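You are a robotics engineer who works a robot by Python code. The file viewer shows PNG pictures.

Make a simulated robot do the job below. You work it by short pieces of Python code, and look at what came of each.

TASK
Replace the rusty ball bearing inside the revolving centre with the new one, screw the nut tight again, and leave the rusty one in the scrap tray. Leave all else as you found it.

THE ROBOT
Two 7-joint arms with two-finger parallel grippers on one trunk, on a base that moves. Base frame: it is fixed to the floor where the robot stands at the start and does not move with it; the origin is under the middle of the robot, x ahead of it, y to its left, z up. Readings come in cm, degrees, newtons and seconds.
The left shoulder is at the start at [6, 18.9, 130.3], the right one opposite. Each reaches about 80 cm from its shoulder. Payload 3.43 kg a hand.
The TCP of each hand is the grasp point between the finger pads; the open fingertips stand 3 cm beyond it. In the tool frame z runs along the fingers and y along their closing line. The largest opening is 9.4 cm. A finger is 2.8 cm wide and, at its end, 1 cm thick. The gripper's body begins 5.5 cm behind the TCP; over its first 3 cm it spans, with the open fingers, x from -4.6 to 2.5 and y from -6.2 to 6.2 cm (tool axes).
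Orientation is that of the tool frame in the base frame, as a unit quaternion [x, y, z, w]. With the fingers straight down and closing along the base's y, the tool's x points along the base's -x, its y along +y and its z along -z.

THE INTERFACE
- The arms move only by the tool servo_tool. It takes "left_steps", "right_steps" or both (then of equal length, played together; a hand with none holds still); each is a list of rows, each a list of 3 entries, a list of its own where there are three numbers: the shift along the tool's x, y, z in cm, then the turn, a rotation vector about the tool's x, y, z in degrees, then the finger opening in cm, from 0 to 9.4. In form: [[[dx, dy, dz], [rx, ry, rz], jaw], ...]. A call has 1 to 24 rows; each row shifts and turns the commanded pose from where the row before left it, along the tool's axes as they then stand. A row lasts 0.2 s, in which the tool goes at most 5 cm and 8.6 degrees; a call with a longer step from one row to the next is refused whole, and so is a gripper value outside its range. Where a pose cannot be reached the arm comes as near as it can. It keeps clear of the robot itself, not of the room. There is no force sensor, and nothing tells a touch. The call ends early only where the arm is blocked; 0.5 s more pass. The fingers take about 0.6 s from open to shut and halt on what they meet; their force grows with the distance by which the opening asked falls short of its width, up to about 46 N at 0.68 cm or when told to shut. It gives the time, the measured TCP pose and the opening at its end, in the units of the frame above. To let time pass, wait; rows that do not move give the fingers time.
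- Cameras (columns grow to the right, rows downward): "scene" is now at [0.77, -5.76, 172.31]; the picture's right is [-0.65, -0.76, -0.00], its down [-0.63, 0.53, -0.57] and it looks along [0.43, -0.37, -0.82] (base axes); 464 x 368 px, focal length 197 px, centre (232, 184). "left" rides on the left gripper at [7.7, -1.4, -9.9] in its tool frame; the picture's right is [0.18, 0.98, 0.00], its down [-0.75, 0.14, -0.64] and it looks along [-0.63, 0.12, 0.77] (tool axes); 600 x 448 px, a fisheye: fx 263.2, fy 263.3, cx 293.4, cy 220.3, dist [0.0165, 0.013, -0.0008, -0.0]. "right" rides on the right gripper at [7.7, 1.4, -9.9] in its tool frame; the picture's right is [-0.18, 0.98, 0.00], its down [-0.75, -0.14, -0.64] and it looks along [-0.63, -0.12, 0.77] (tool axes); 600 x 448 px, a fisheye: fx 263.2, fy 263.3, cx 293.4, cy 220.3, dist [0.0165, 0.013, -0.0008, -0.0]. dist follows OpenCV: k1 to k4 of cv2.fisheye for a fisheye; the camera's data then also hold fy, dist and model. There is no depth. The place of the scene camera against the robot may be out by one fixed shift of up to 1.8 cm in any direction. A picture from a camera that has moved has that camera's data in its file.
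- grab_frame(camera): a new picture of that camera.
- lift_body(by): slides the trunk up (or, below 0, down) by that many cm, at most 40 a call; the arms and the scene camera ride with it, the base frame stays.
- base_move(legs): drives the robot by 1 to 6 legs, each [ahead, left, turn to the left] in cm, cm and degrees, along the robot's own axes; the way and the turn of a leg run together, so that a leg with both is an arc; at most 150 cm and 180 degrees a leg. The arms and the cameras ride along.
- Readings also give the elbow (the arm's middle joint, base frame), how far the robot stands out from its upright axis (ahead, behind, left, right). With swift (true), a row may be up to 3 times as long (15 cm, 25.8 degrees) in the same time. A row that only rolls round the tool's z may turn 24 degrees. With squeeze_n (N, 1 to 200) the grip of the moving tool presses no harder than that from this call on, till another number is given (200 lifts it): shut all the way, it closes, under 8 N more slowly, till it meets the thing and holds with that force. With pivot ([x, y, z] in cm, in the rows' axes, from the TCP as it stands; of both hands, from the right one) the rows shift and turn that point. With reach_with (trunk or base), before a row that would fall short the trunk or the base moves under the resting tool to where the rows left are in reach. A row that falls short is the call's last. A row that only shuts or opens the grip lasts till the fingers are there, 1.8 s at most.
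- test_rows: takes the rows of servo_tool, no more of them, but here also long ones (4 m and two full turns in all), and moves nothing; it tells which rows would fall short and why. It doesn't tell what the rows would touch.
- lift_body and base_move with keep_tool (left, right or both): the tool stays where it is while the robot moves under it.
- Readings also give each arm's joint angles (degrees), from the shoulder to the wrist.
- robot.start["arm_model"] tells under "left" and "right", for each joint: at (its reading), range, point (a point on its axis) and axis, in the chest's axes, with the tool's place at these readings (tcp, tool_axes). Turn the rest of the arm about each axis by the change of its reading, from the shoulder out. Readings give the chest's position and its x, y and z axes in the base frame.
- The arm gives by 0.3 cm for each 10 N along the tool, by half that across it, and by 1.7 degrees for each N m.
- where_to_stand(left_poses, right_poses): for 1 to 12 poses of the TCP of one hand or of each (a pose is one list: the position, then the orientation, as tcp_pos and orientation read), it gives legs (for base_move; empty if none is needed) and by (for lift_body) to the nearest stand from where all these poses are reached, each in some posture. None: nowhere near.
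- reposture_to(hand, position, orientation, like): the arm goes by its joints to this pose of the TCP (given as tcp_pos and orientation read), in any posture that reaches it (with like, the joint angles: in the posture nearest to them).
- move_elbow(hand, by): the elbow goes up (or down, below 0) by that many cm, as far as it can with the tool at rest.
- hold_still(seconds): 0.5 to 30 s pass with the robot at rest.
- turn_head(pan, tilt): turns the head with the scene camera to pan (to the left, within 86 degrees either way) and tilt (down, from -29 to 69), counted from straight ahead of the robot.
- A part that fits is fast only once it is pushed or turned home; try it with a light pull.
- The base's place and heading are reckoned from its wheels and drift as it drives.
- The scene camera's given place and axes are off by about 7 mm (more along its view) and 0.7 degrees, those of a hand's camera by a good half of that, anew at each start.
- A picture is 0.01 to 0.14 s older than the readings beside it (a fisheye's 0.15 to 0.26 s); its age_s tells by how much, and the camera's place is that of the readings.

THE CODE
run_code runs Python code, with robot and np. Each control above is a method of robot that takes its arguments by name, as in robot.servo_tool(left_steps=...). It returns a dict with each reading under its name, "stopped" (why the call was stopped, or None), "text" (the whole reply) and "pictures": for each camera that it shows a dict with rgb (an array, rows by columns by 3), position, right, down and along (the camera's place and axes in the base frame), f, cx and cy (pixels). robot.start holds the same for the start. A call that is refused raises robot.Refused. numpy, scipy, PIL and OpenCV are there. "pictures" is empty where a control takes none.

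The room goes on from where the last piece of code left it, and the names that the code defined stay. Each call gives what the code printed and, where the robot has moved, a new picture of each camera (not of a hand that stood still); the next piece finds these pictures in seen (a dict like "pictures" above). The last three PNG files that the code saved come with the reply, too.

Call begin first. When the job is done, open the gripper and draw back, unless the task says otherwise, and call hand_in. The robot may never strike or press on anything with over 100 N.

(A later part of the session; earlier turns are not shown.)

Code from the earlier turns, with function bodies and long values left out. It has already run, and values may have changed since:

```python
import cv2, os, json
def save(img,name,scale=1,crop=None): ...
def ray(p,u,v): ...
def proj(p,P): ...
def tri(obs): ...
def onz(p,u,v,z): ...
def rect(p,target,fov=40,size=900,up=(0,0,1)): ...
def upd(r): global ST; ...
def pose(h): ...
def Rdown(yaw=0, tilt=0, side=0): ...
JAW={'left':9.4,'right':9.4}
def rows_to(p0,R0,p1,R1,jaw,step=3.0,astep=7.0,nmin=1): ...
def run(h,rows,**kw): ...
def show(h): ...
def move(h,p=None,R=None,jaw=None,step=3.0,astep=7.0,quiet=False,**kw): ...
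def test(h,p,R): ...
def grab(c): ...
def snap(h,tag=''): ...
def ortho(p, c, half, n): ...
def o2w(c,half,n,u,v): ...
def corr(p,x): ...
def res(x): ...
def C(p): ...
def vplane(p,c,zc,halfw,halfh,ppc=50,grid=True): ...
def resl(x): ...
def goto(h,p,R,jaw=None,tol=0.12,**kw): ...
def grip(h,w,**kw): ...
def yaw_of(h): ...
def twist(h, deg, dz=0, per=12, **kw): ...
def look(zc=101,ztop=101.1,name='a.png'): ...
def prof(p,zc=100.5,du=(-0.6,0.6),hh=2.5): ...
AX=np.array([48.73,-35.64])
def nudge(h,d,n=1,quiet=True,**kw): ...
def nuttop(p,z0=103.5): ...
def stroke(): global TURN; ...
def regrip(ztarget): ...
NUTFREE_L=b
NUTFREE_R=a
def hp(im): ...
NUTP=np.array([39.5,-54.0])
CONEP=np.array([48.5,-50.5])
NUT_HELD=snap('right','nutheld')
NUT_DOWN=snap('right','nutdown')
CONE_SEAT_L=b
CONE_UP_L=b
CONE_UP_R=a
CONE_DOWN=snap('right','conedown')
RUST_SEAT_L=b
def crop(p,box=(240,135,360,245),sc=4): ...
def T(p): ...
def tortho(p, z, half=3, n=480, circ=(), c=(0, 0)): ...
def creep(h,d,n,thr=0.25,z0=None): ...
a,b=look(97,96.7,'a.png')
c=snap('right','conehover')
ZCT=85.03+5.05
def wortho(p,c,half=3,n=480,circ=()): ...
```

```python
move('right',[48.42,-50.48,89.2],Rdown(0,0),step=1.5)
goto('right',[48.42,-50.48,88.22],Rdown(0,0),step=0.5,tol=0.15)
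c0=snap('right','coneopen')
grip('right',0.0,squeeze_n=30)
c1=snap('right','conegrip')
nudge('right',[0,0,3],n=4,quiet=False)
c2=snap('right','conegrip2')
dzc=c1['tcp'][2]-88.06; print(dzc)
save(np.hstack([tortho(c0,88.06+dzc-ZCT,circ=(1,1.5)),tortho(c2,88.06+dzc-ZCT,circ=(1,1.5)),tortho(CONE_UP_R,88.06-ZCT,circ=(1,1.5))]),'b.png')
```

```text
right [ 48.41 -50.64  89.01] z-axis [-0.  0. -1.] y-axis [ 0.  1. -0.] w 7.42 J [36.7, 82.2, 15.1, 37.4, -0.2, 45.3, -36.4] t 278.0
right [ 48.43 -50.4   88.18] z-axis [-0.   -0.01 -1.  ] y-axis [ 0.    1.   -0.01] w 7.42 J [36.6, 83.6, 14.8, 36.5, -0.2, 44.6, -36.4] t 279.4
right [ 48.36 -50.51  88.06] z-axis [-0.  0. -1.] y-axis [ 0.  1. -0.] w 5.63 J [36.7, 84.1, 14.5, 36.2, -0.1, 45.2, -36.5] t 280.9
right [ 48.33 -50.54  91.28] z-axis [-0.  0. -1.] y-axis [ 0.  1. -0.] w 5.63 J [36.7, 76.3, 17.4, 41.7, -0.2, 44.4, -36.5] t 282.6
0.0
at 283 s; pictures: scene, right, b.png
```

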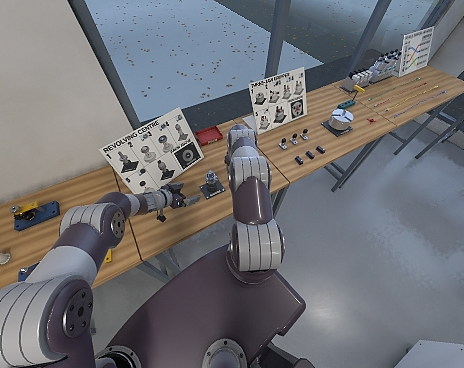

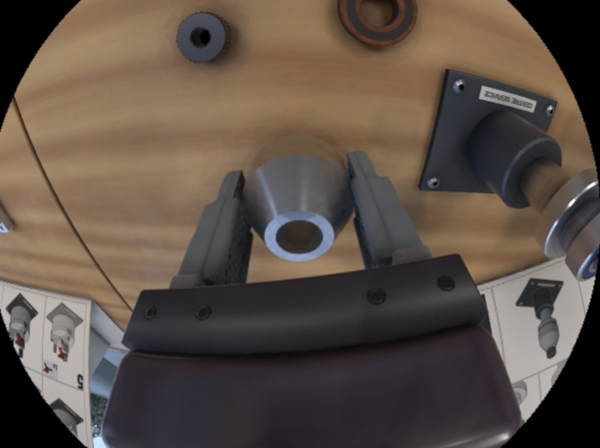

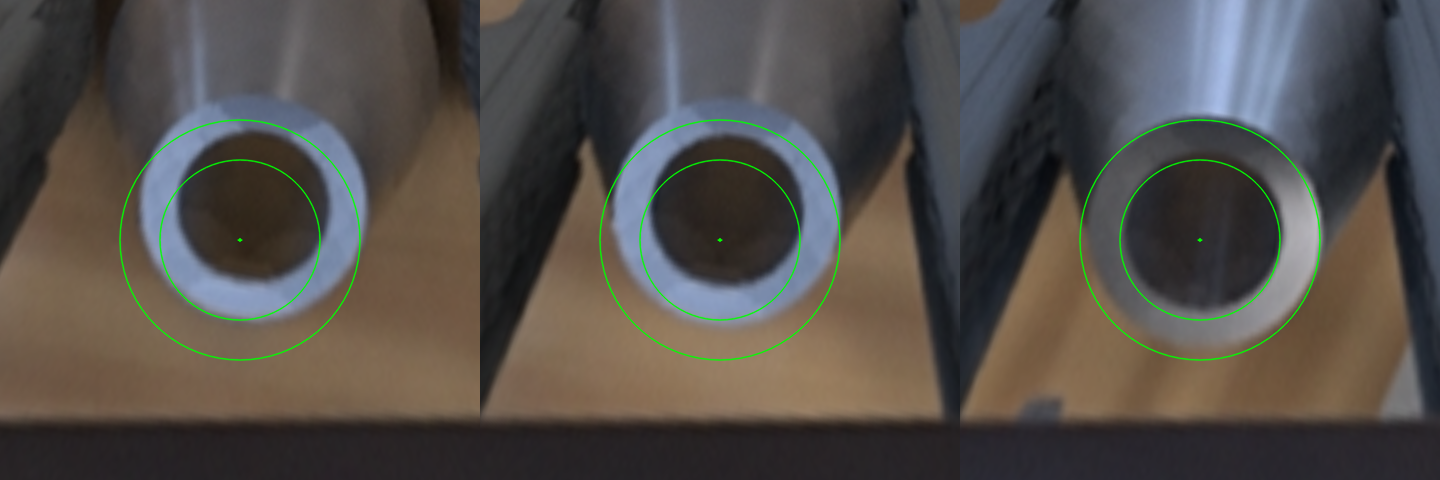

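```python
CONE_HELD2=c2
AX=np.array([48.75,-35.69])
move('right',[*CONEP,106],Rdown(0,0),step=2.5)
move('right',[*AX,106],Rdown(13,0))
goto('right',[*AX,104.5],Rdown(13,0),step=1)
a1=snap('right'); b1=snap('left')
twist('right',90,0,per=10)
a2=snap('right'); b2=snap('left')
save(np.hstack([vplane(C(b1),AX,101,4.5,6,80),vplane(C(b2),AX,101,4.5,6,80)]),'a.png')
save(vplane(C(CONE_UP_L),AX,101,4.5,6,80),'b.png')
print(a1['tcp'],a2['tcp'])
```

```text
right [ 48.51 -50.48 105.86] z-axis [ 0.01  0.01 -1.  ] y-axis [0.   1.   0.01] w 5.63 J [36.8, 53.9, 18.7, 54.8, 0.5, 52.5, -37.0] t 284.8
right [ 48.69 -35.68 105.96] z-axis [-0.   -0.01 -1.  ] y-axis [-0.22  0.97 -0.01] w 5.63 J [21.3, 37.4, 29.3, 73.7, -0.6, 39.6, -33.7] t 286.2
right [ 48.86 -35.57 104.57] z-axis [-0.   -0.01 -1.  ] y-axis [-0.22  0.97 -0.01] w 5.63 J [21.0, 39.3, 29.6, 72.7, -0.7, 38.2, -33.4] t 287.9
right [ 48.9  -35.31 104.62] z-axis [-0. -0. -1.] y-axis [-0.98 -0.22  0.  ] w 5.63 J [21.0, 39.6, 29.2, 72.6, -0.4, 38.6, -123.4] t 291.0
  yaw 102.7
[ 48.84 -35.59 104.57] [ 48.89 -35.32 104.62]
at 292 s; pictures: scene, right, a.png, b.png
```

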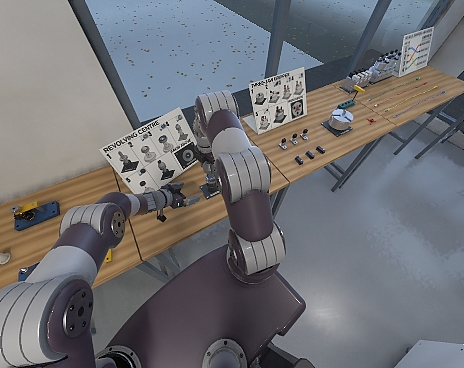

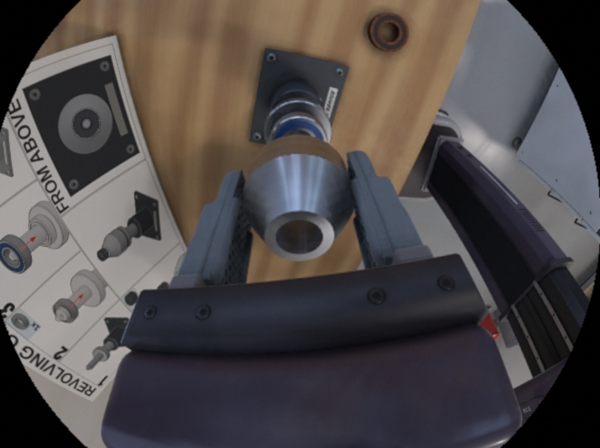

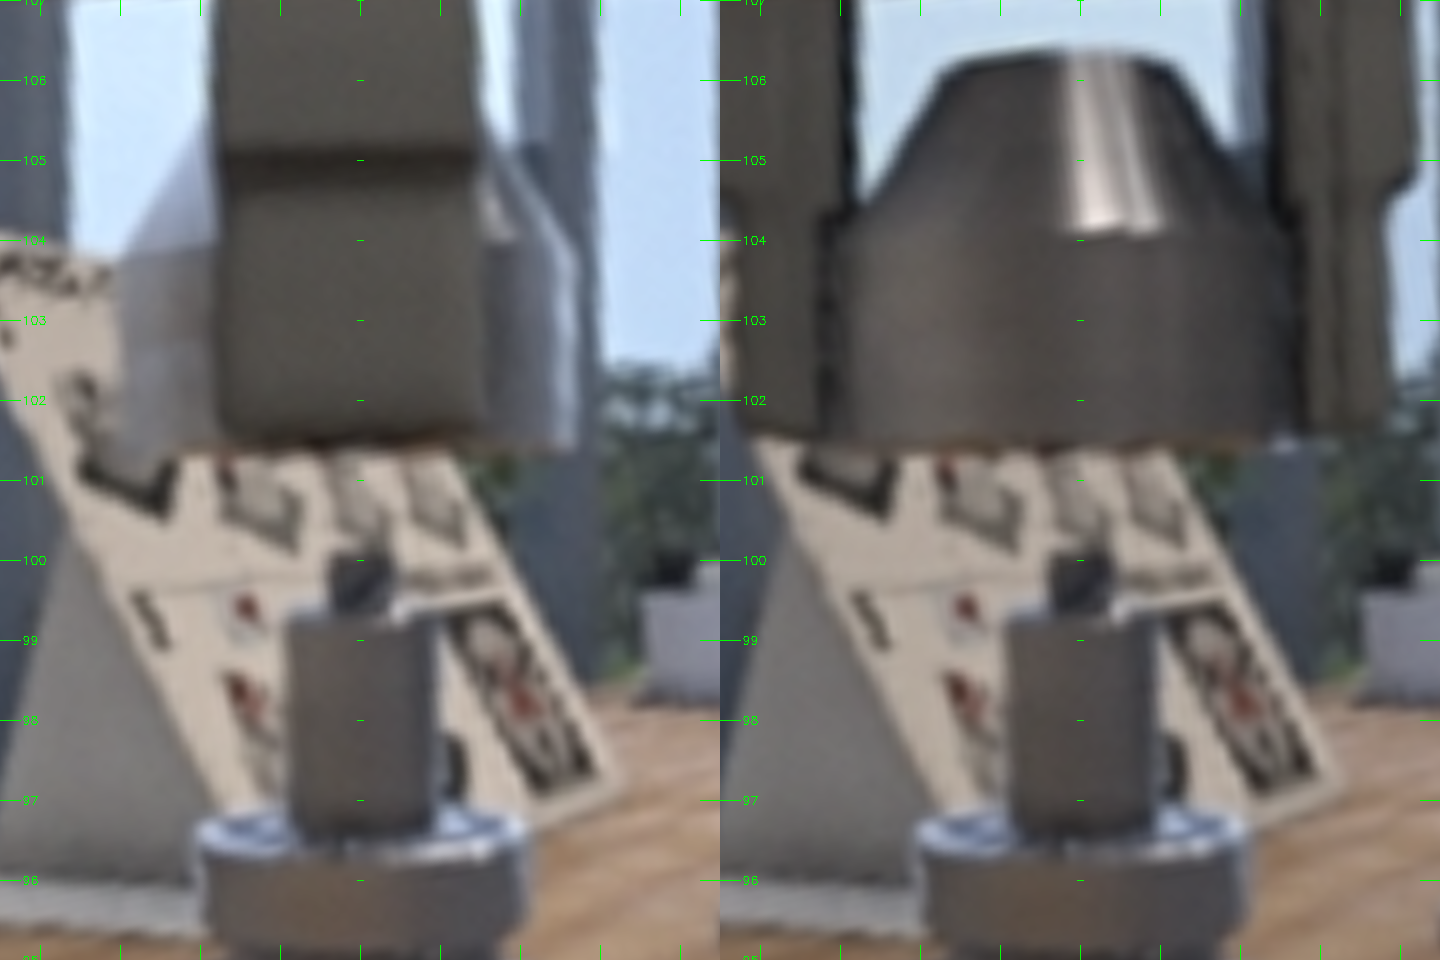

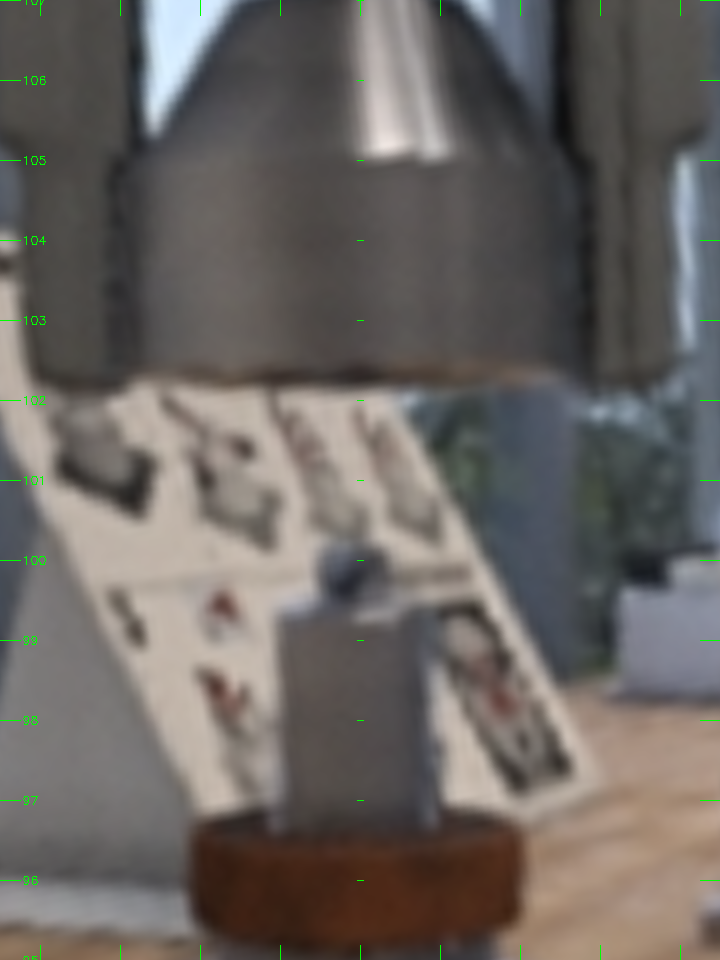

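```python
def trim(h,xy,Rt,dz,n):
    ps=[];es=[]
    for i in range(n):
        nudge(h,[0,0,dz]); p,R=pose(h); ps.append(p-np.array([0,0,dz*(i+1-n)])); es.append((R.inv()*Rt).as_rotvec(degrees=True))
    m=np.mean(ps,0); e=np.mean(es,0); d=np.array([xy[0]-m[0],xy[1]-m[1],0])
    print('mean',m,'sd',np.std(ps,0),'rot err',e,'-> corr',d)
    R=pose(h)[1]
    run(h,[[R.inv().apply(d).tolist(),e.tolist(),JAW[h]]])
    return m[2]
TXY=np.array([48.73,-35.66])
zc=trim('right',TXY,Rdown(103,0),-0.2,4)
zc=trim('right',TXY,Rdown(103,0),-0.3,5)
zc=trim('right',TXY,Rdown(103,0),-0.2,5)
a=snap('right'); b=snap('left')
save(np.hstack([vplane(C(b),AX,98,4,4,80),cv2.resize(a['rgb'][90:290,200:400],(640,640),interpolation=cv2.INTER_CUBIC)]),'a.png')
show('right')
```

```text
mean [ 48.98 -35.52 103.76] sd [0.02 0.03 0.12] rot err [ 0.3  -0.09  0.11] -> corr [-0.25 -0.14  0.  ]
mean [ 48.66 -35.68 102.26] sd [0.09 0.06 0.03] rot err [ 0.21 -0.29  0.24] -> corr [0.07 0.02 0.  ]
mean [ 48.72 -35.66 101.31] sd [0.09 0.04 0.03] rot err [-0.08  0.09 -0.5 ] -> corr [0.01 0.   0.  ]
right [ 48.72 -35.61 101.31] z-axis [ 0.  0. -1.] y-axis [-0.97 -0.23 -0.  ] w 5.63 J [21.4, 43.6, 30.4, 70.9, 0.4, 35.0, -124.8] t 302.4
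at 302 s; pictures: scene, right, a.png
```

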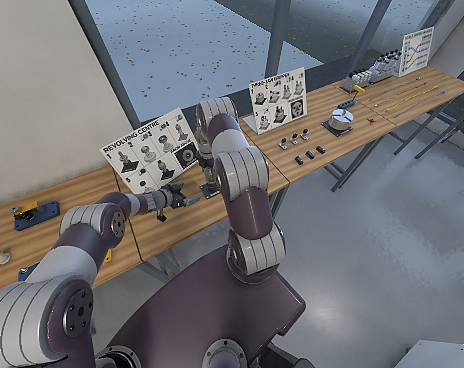

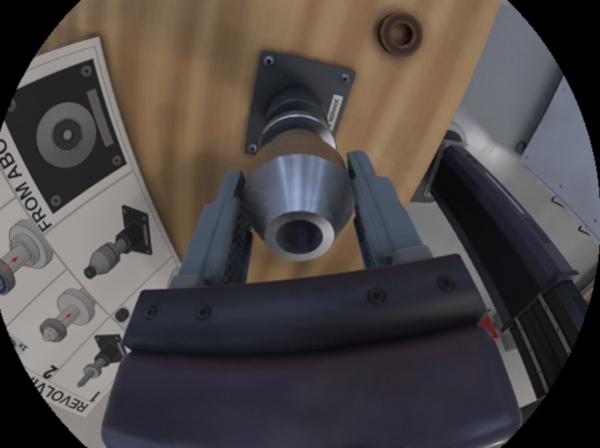

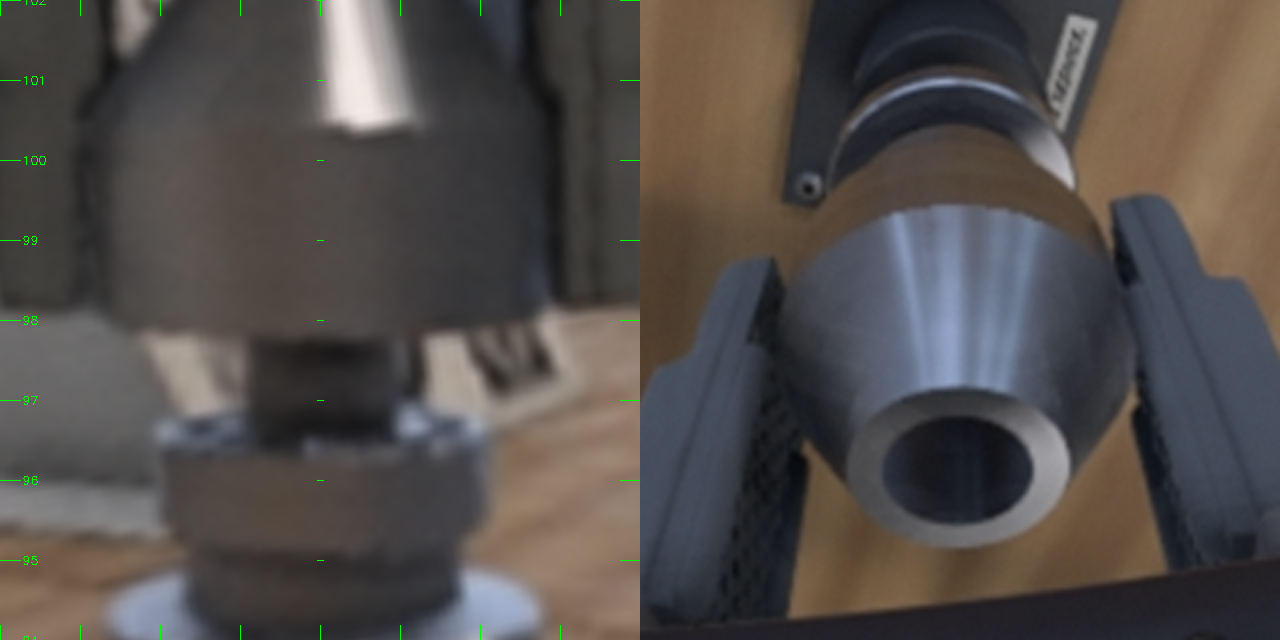

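```python
creep('right',-0.25,16,thr=0.3,z0=101.31)
a=snap('right'); b=snap('left')
save(np.hstack([vplane(C(b),AX,97,4,4,80),vplane(C(CONE_SEAT_L),AX,97,4,4,80)]),'a.png')
```

```text
(48.78,-35.66,101.06) lag 0.00
(48.85,-35.69,100.69) lag -0.12
(48.73,-35.71,100.55) lag -0.01
(48.83,-35.69,100.27) lag -0.04
(48.71,-35.74,100.13) lag 0.07
(48.79,-35.84,99.84) lag 0.03
(48.64,-35.62,99.58) lag 0.02
(48.83,-35.59,99.31) lag 0.00
(48.75,-35.65,99.18) lag 0.12
(48.70,-35.60,98.89) lag 0.08
(48.80,-35.74,98.64) lag 0.08
(48.69,-35.60,98.35) lag 0.04
(48.81,-35.69,98.06) lag 0.00
(48.70,-35.70,98.01) lag 0.20
(48.70,-35.70,98.01) lag 0.45
right [ 48.7  -35.7   98.01] z-axis [ 0.  0. -1.] y-axis [-0.97 -0.23 -0.  ] w 5.63 J [21.3, 48.8, 30.8, 67.8, -0.1, 32.4, -124.3] t 310.3
at 311 s; pictures: scene, right, a.png
```

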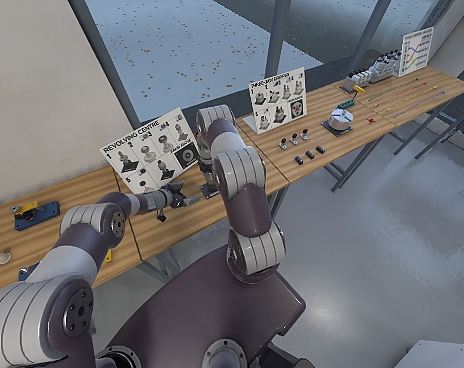

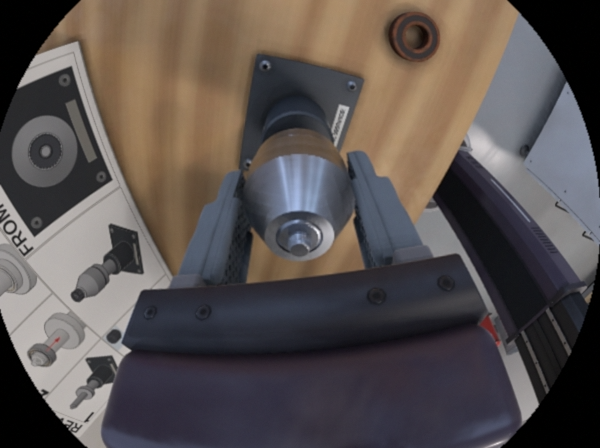

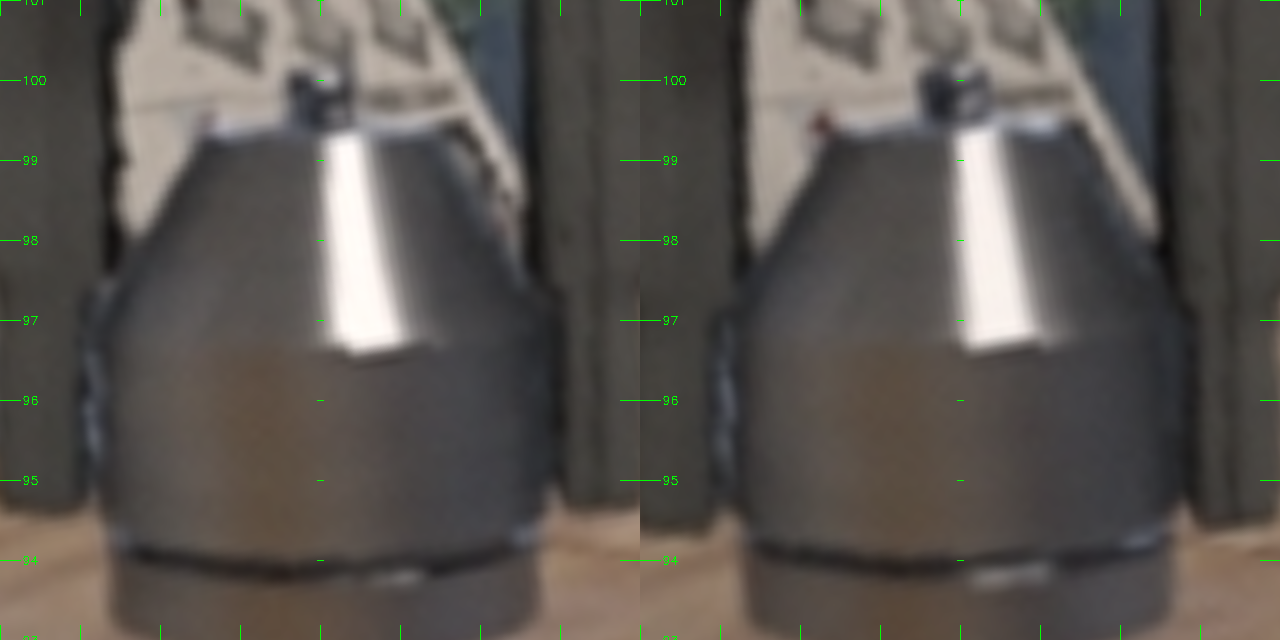

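```python
nudge('right',[0,0,0.35])
grip('right',7.4)
move('right',[*AX,107],Rdown(103,0),step=1.5)
move('right',[*AX,107],Rdown(0,0),astep=8,jaw=4.2)
move('right',[*NUTP,106],Rdown(0,0))
goto('right',[39.55,-54.0,90.5],Rdown(0,0),step=2.5)
c=snap('right','nuthover')
ZNT=85.03+1.45
save(np.hstack([wortho(c,[39.55,-54.0,ZNT],2,circ=(0.5,1.35)),wortho(NUT_DOWN,[39.55,-54.0,ZNT],2,circ=(0.5,1.35)),tortho(NUT_HELD,88.38-ZNT,2,circ=(0.5,1.35))]),'b.png')
```

```text
right [ 48.73 -35.65  97.96] z-axis [ 0.  0. -1.] y-axis [-0.97 -0.23 -0.  ] w 7.47 J [21.4, 48.7, 30.8, 67.9, 0.3, 32.5, -124.7] t 312.5
right [ 48.7  -35.66 106.92] z-axis [ 0.  0. -1.] y-axis [-0.97 -0.23 -0.  ] w 7.47 J [21.4, 36.4, 28.6, 74.4, 0.2, 40.4, -124.7] t 314.2
right [ 48.72 -35.68 106.99] z-axis [-0.   -0.01 -1.  ] y-axis [ 0.    1.   -0.01] w 4.23 J [21.2, 36.5, 28.5, 74.2, -0.6, 40.7, -20.6] t 317.2
right [ 39.71 -54.09 106.23] z-axis [-0.    0.01 -1.  ] y-axis [-0.    1.    0.01] w 4.23 J [46.4, 43.4, 24.9, 66.9, 0.2, 44.7, -46.7] t 319.1
right [ 39.52 -54.1   90.44] z-axis [ 0.  0. -1.] y-axis [-0.  1. -0.] w 4.23 J [46.4, 66.4, 26.0, 53.9, 0.3, 33.4, -46.8] t 322.2
at 323 s; pictures: scene, right, b.png
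```

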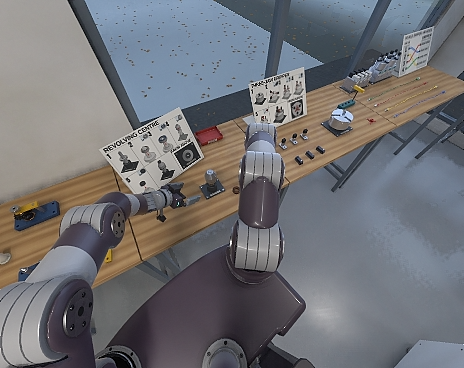

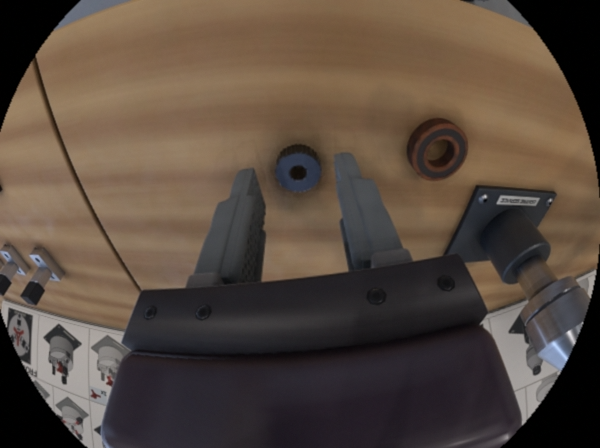

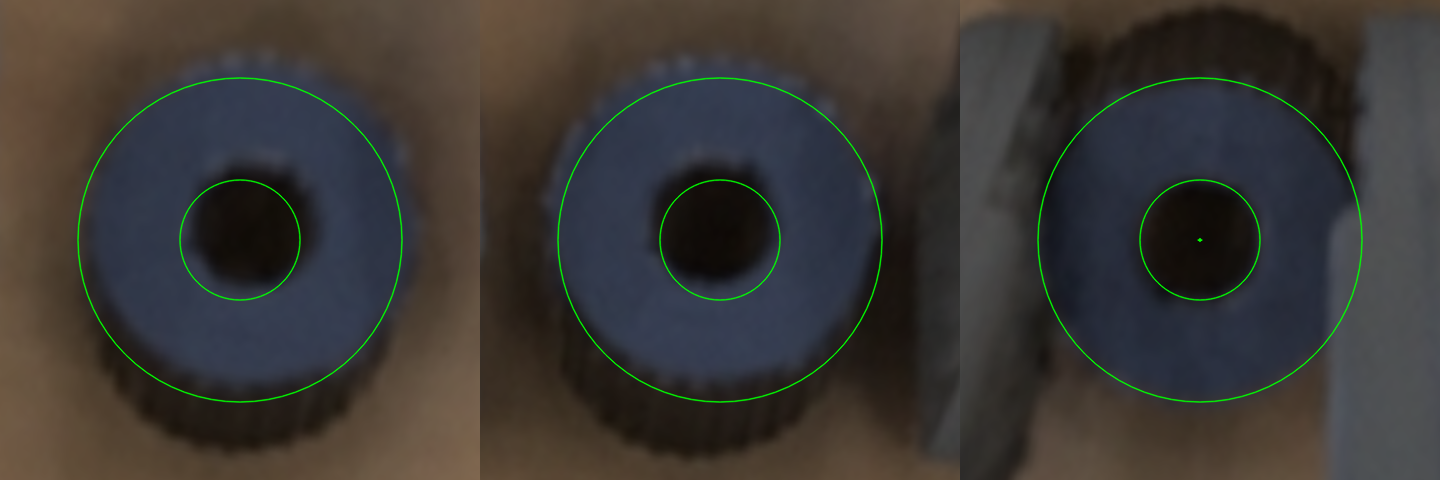

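```python
move('right',[39.64,-54.02,89.3],Rdown(0,0),step=0.7)
zc=trim('right',[39.64,-54.02],Rdown(0,0),-0.2,4)
nudge('right',[0,0,88.33-zc],quiet=False)
c=snap('right','nutopen')
save(np.hstack([tortho(c,88.33-ZNT,2,circ=(0.5,1.35)),tortho(NUT_DOWN,88.38-ZNT,2,circ=(0.5,1.35))]),'b.png')
```

```text
right [ 39.58 -54.03  89.21] z-axis [ 0.  0. -1.] y-axis [-0.  1. -0.] w 4.23 J [46.2, 68.9, 25.4, 52.1, 0.2, 33.2, -46.5] t 323.4
mean [ 39.62 -53.94  88.47] sd [0.04 0.07 0.02] rot err [0.   0.23 0.11] -> corr [ 0.02 -0.08  0.  ]
right [ 39.48 -53.99  88.39] z-axis [-0.01 -0.   -1.  ] y-axis [-0.  1.  0.] w 4.23 J [46.1, 71.5, 24.5, 50.2, -0.7, 34.1, -45.6] t 326.8
at 327 s; pictures: scene, right, b.png
```

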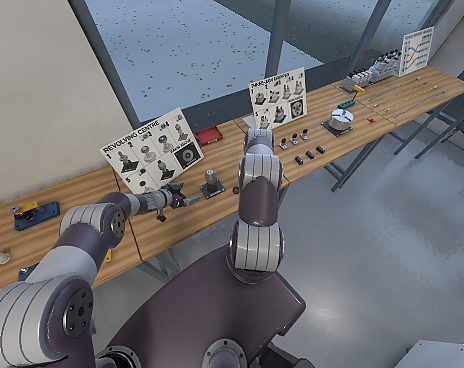

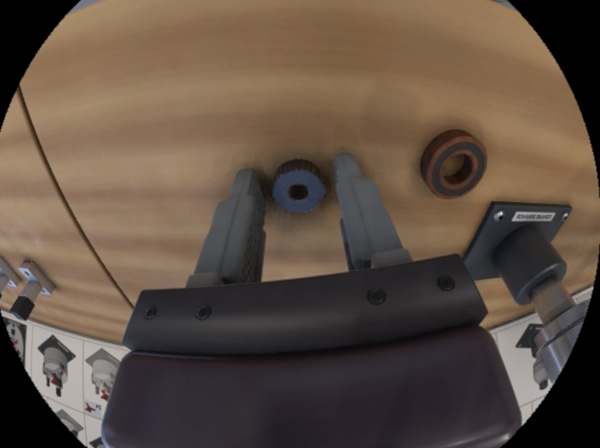

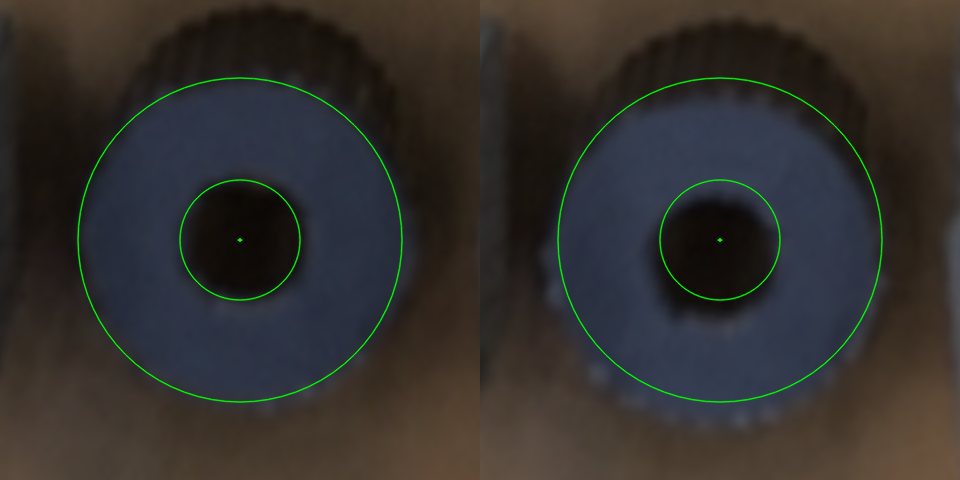

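```python
grip('right',0.0,squeeze_n=200)
nudge('right',[0,0,2],n=3)
c=snap('right','nutheld2')
move('right',[*NUTP,106],Rdown(0,0),step=2.5)
move('right',[*AX,106],Rdown(0,0))
move('right',[*AX,106],Rdown(103,0),astep=8)
goto('right',[*AX,105.4],Rdown(103,0))
TXY=np.array([48.74,-35.68])
zc=trim('right',TXY,Rdown(103,0),-0.15,4)
zc=trim('right',TXY,Rdown(103,0),-0.15,5)
a=snap('right'); b=snap('left')
save(np.hstack([tortho(a,88.35-ZNT,2,circ=(0.5,1.35)),tortho(NUTFREE_R,88.38-ZNT,2,circ=(0.5,1.35)),vplane(C(b),AX,100.5,2,2,120)]),'a.png')
show('right')
```

```text
right [ 39.47 -54.03  88.36] z-axis [-0.01 -0.   -1.  ] y-axis [-0.  1. -0.] w 2.63 J [46.1, 71.2, 24.7, 50.4, -0.7, 33.5, -45.7] t 328.2
right [ 39.48 -54.12 105.91] z-axis [ 0.  0. -1.] y-axis [-0.  1.  0.] w 2.63 J [46.5, 43.2, 25.3, 67.4, 0.2, 43.9, -46.7] t 331.6
right [ 48.88 -35.66 106.16] z-axis [ 0.  0. -1.] y-axis [0.01 1.   0.  ] w 2.63 J [21.3, 37.8, 28.5, 73.7, 0.0, 39.9, -20.9] t 333.6
right [ 48.85 -35.82 106.02] z-axis [ 0.  0. -1.] y-axis [-0.97 -0.23  0.  ] w 2.63 J [21.6, 38.0, 28.5, 73.7, 0.2, 39.7, -124.9] t 336.5
right [ 48.83 -35.72 105.39] z-axis [-0.  0. -1.] y-axis [-0.97 -0.23  0.  ] w 2.63 J [21.4, 38.7, 28.7, 73.5, 0.2, 39.1, -124.5] t 338.1
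mean [ 48.78 -35.67 104.91] sd [0.05 0.01 0.07] rot err [-0.25 -0.09 -0.5 ] -> corr [-0.04 -0.01  0.  ]
mean [ 48.73 -35.68 104.18] sd [0.08 0.07 0.05] rot err [ 0.29 -0.38 -0.09] -> corr [ 0.01 -0.    0.  ]
right [ 48.81 -35.83 104.25] z-axis [ 0.  0. -1.] y-axis [-0.97 -0.22 -0.  ] w 2.63 J [21.5, 40.0, 29.2, 73.0, 0.1, 37.6, -124.6] t 345.6
at 346 s; pictures: scene, right, a.png
```

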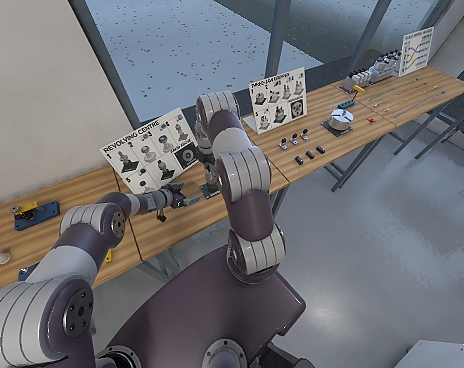

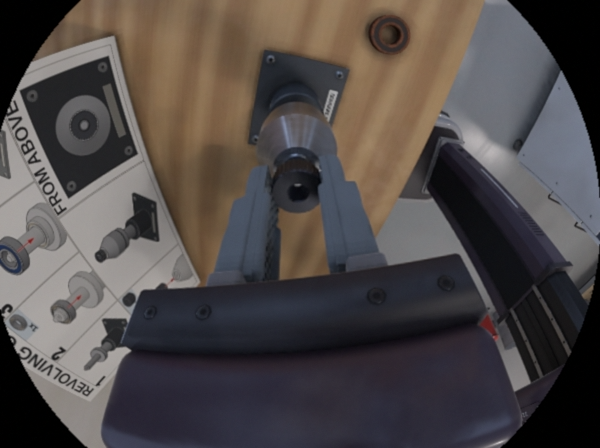

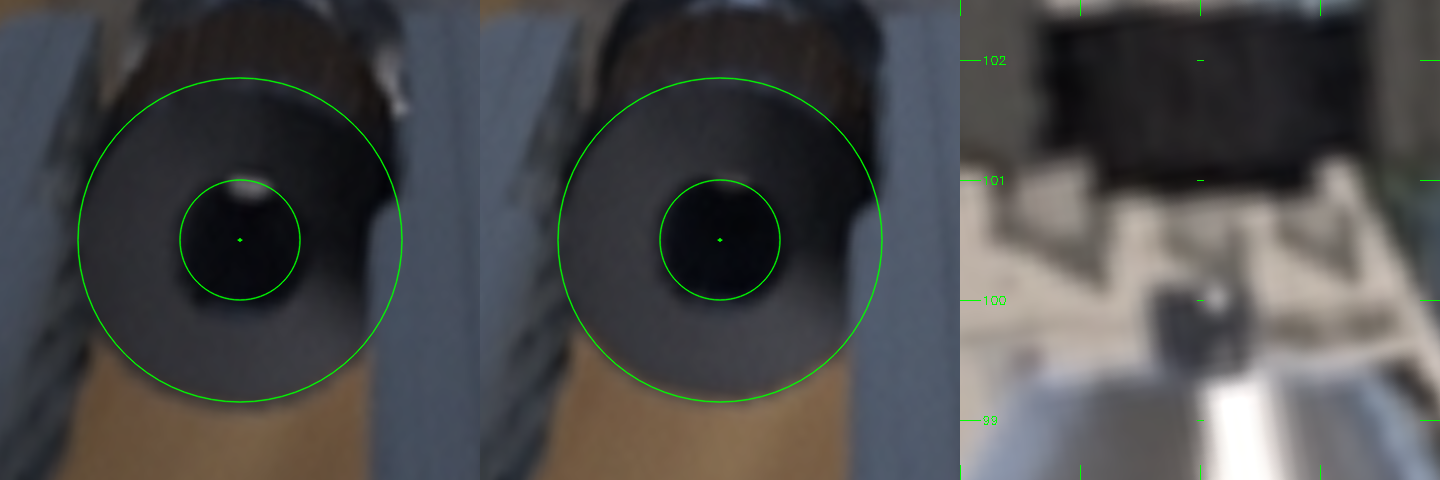

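```python
creep('right',-0.15,7,thr=0.2,z0=104.2)
a=snap('right'); b=snap('left')
print(nuttop(b))
save(np.hstack([tortho(a,88.35-ZNT,2,circ=(0.5,1.35)),vplane(C(b),AX,100.5,2,2,120),vplane(C(NUTFREE_L),AX,100.5,2,2,120)]),'a.png')
```

```text
(48.72,-35.76,104.14) lag 0.09
(48.67,-35.62,103.67) lag -0.23
right [ 48.67 -35.62 103.67] z-axis [ 0.  0. -1.] y-axis [-0.97 -0.22 -0.  ] w 2.63 J [21.5, 40.3, 29.5, 73.0, 0.1, 37.1, -124.6] t 346.7
101.99
at 348 s; pictures: scene, right, a.png
```

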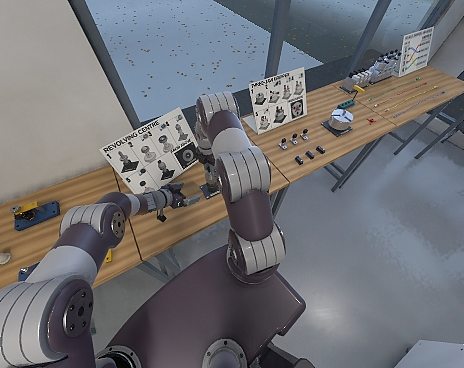

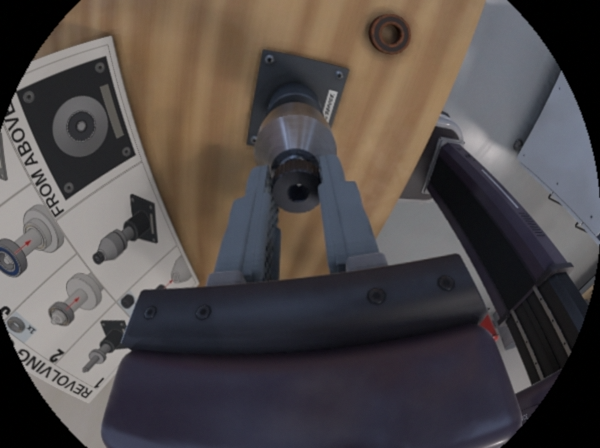

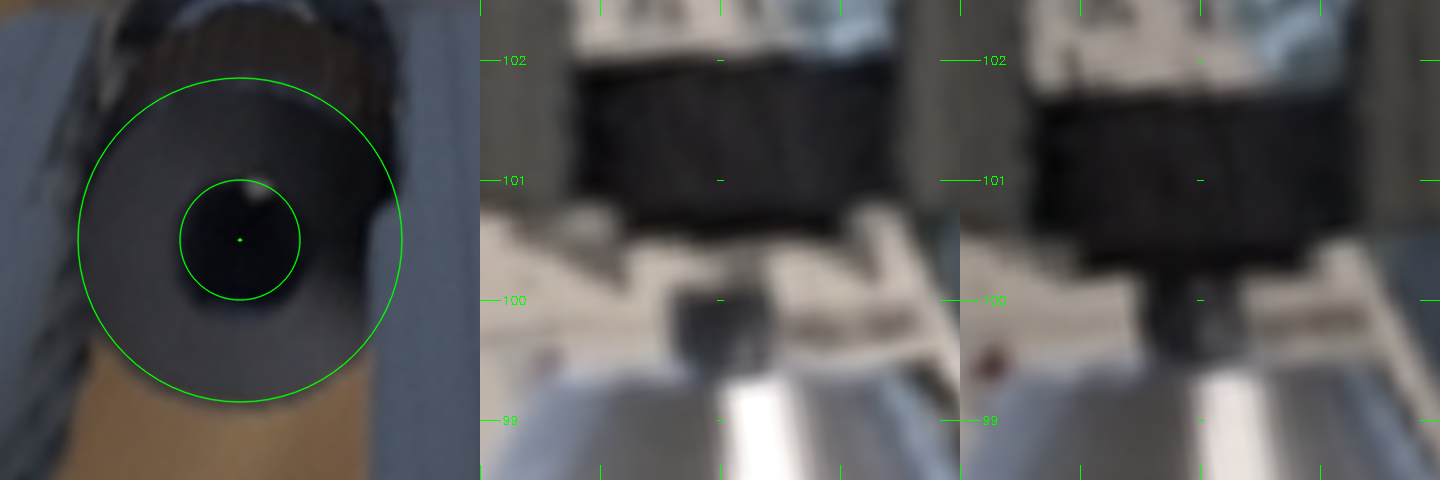

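```python
nudge('right',[0.07,-0.02,0])
prev=None
for i in range(6):
    nudge('right',[0,0,-0.13]); b=snap('left'); zt=nuttop(b); print(pose('right')[0],zt)
    if prev is not None and prev-zt<0.05: break
    prev=zt
a=snap('right')
save(np.hstack([tortho(a,88.35-ZNT,2,circ=(0.5,1.35)),vplane(C(b),AX,100.5,2,2,120),vplane(C(NUTFREE_L),AX,100.5,2,2,120)]),'a.png')
```

```text
[ 48.89 -35.74 103.59] 101.95
[ 48.73 -35.73 103.55] 101.79
[ 48.79 -35.74 103.53] 101.56
[ 48.79 -35.74 103.53] 101.57
at 352 s; pictures: scene, right, a.png
```

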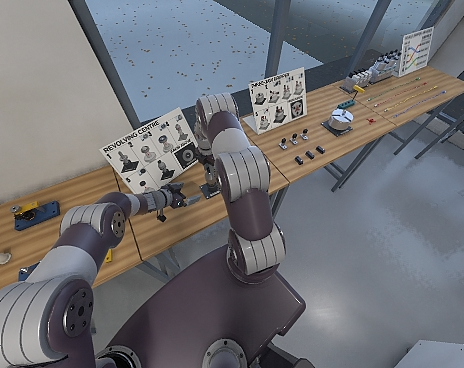

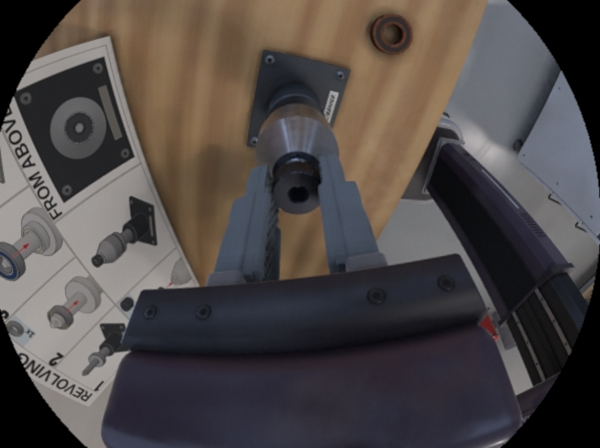

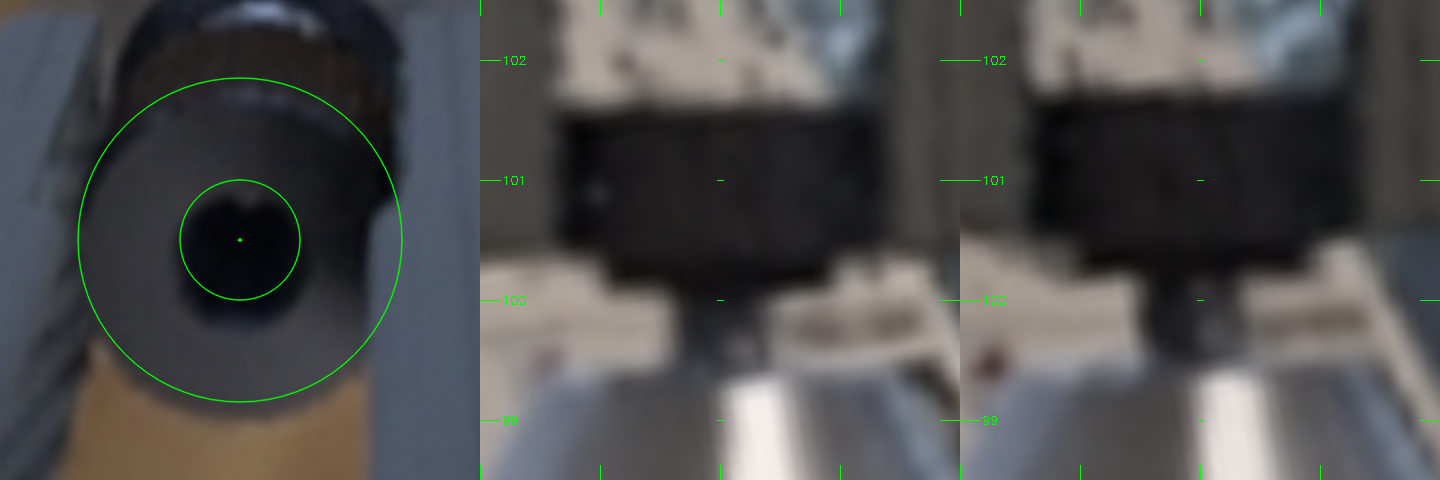

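```python
nudge('right',[0,0.06,0])
twist('right',-90,-0.04,per=6)
twist('right',-90,-0.04,per=8)
TIN=180
a=snap('right'); b=snap('left'); print(nuttop(b))
nudge('right',[0,0,0.35]); b2=snap('left'); print('pulled',nuttop(b2),pose('right')[0])
nudge('right',[0,0,-0.2])
save(np.hstack([tortho(a,88.35-ZNT,2,circ=(0.5,1.35)),vplane(C(b),AX,100.5,2,2,120),vplane(C(b2),AX,100.5,2,2,120)]),'a.png')
```

```text
right [ 48.77 -35.73 103.49] z-axis [-0.  0. -1.] y-axis [-0.23  0.97  0.  ] w 2.62 J [21.5, 41.5, 29.1, 72.2, 0.2, 37.2, -34.9] t 356.0
  yaw 13.3
right [ 48.72 -35.69 103.36] z-axis [-0.    0.01 -1.  ] y-axis [ 0.97  0.23 -0.  ] w 2.62 J [21.5, 41.5, 29.0, 72.3, 0.6, 37.4, 54.8] t 358.8
  yaw -76.8
101.48
pulled 101.48 [ 48.72 -35.69 103.36]
at 361 s; pictures: scene, right, a.png
```

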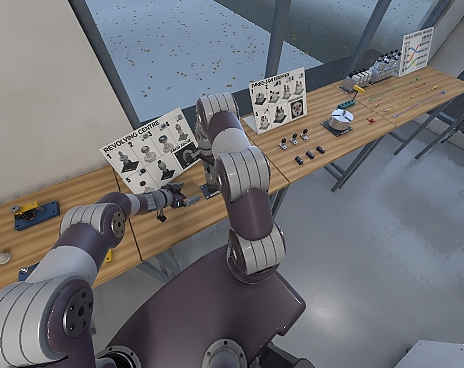

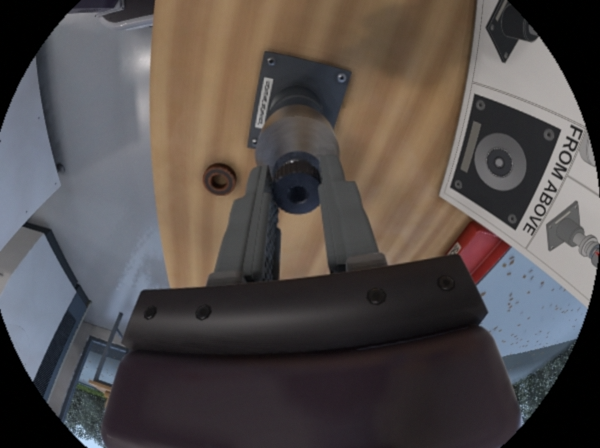

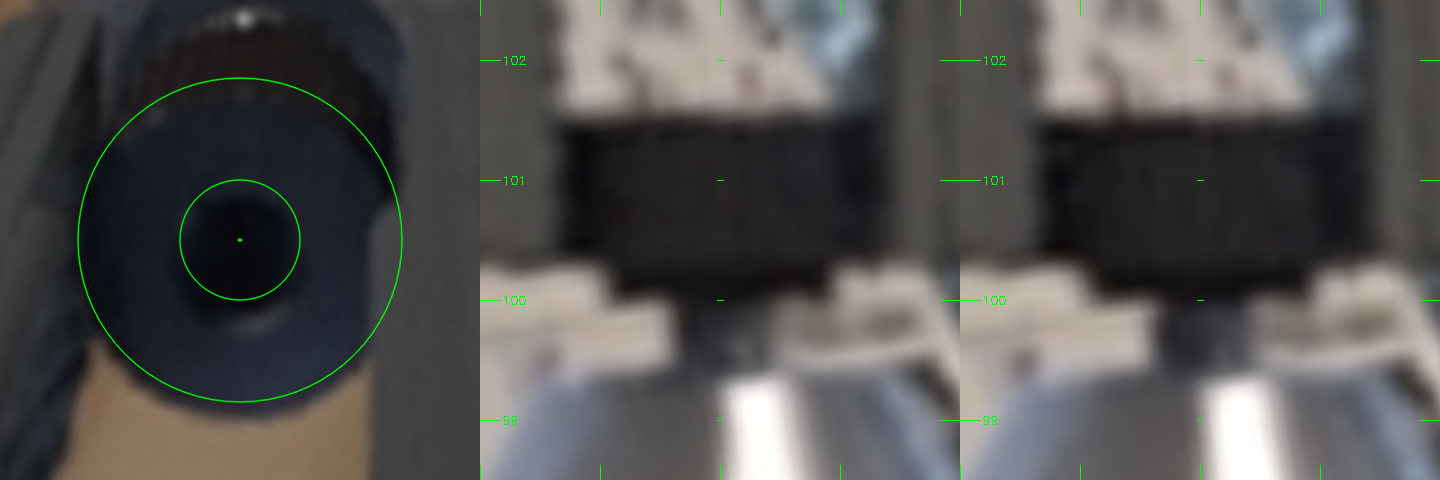

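```python
def back_and_grip(ztop):
    grip('right',4.0)
    ps=[]
    for _ in range(3):
        run('right',[[[0,0,0],[0,0,-20],JAW['right']]]*3); ps.append(pose('right')[0])
    d=np.array([48.75,-35.66,ztop+1.88])-np.mean(ps,0); print('  corr',d)
    nudge('right',d*0.8)
    grip('right',0.0)
zt=101.48
while zt>101.13:
    back_and_grip(zt)
    twist('right',-180,-0.075,per=12); TIN+=180
    b=snap('left'); z2=nuttop(b); print('TIN',TIN,'top',z2)
    if zt-z2<0.03: zt=z2; print('no advance'); break
    zt=z2
a,b=look()
```

```text
right [ 48.79 -35.86 103.58] z-axis [ 0.    0.01 -1.  ] y-axis [0.97 0.23 0.01] w 4.01 J [21.6, 41.3, 28.9, 72.4, 0.4, 37.3, 54.9] t 361.9
  corr [-0.03  0.03 -0.18]
right [ 48.69 -35.61 103.29] z-axis [-0.    0.01 -1.  ] y-axis [-0.97 -0.23  0.  ] w 2.61 J [21.5, 41.4, 29.1, 72.3, 0.6, 37.3, -125.0] t 366.5
right [ 48.66 -35.72 103.42] z-axis [-0.  0. -1.] y-axis [0.97 0.23 0.  ] w 2.61 J [21.4, 41.5, 28.9, 72.6, 0.2, 36.8, 55.5] t 369.9
  yaw -76.9
TIN 360 top 101.41
right [ 48.82 -35.72 103.12] z-axis [-0.  0. -1.] y-axis [0.97 0.23 0.  ] w 4.04 J [21.4, 41.8, 28.8, 72.4, 0.2, 36.9, 55.2] t 371.1
  corr [-0.01 -0.02  0.08]
right [ 48.65 -35.61 103.31] z-axis [-0.01  0.01 -1.  ] y-axis [-0.97 -0.23  0.01] w 2.62 J [21.3, 41.6, 29.0, 72.4, 0.2, 37.3, -125.0] t 375.3
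right [ 48.69 -35.8  103.18] z-axis [ 0.  0. -1.] y-axis [0.97 0.23 0.  ] w 2.62 J [21.4, 41.8, 28.7, 72.7, 0.2, 36.7, 55.3] t 378.7
  yaw -76.9
TIN 540 top 101.32
right [ 48.84 -35.69 103.27] z-axis [-0.  0. -1.] y-axis [0.97 0.23 0.  ] w 4.01 J [21.4, 41.8, 28.7, 72.7, 0.3, 36.8, 55.4] t 380.0
  corr [-0.04  0.02  0.08]
right [ 48.8  -35.6  103.11] z-axis [-0.  0. -1.] y-axis [-0.97 -0.23  0.  ] w 2.62 J [21.3, 41.7, 29.0, 72.6, 0.1, 36.8, -124.5] t 384.1
right [ 48.7  -35.68 103.04] z-axis [ 0.  0. -1.] y-axis [0.97 0.23 0.  ] w 2.62 J [21.4, 41.6, 28.9, 73.0, 0.1, 36.2, 55.3] t 387.5
  yaw -76.8
TIN 720 top 101.26
right [ 48.72 -35.54 103.1 ] z-axis [-0.01  0.01 -1.  ] y-axis [ 0.97  0.23 -0.  ] w 3.99 J [21.5, 41.9, 28.7, 72.7, 0.4, 36.9, 55.1] t 388.5
  corr [ 0.04 -0.05  0.14]
right [ 48.76 -35.69 102.97] z-axis [-0.    0.01 -1.  ] y-axis [-0.97 -0.23 -0.  ] w 2.63 J [21.4, 41.9, 28.9, 72.5, 0.6, 36.9, -125.1] t 393.5
right [ 48.78 -35.66 103.07] z-axis [ 0.  0. -1.] y-axis [0.97 0.23 0.  ] w 2.63 J [21.4, 42.1, 28.7, 72.6, 0.0, 36.5, 55.5] t 396.8
  yaw -77.0
TIN 900 top 101.17
right [ 48.65 -35.57 102.95] z-axis [-0.  0. -1.] y-axis [0.97 0.23 0.  ] w 4.01 J [21.3, 42.0, 28.8, 72.8, 0.1, 36.3, 55.5] t 398.0
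  corr [-0.06 -0.01  0.11]
right [ 48.59 -35.59 103.07] z-axis [-0.    0.01 -1.  ] y-axis [-0.97 -0.23 -0.  ] w 2.59 J [21.6, 41.8, 28.8, 72.6, 1.0, 36.9, -125.4] t 402.5
right [ 48.78 -35.67 103.01] z-axis [ 0. -0. -1.] y-axis [0.97 0.22 0.  ] w 2.59 J [21.3, 42.1, 28.5, 72.8, 0.0, 36.4, 55.6] t 405.9
  yaw -77.1
TIN 1080 top 101.09
at 407 s; pictures: scene, right, a.png
```

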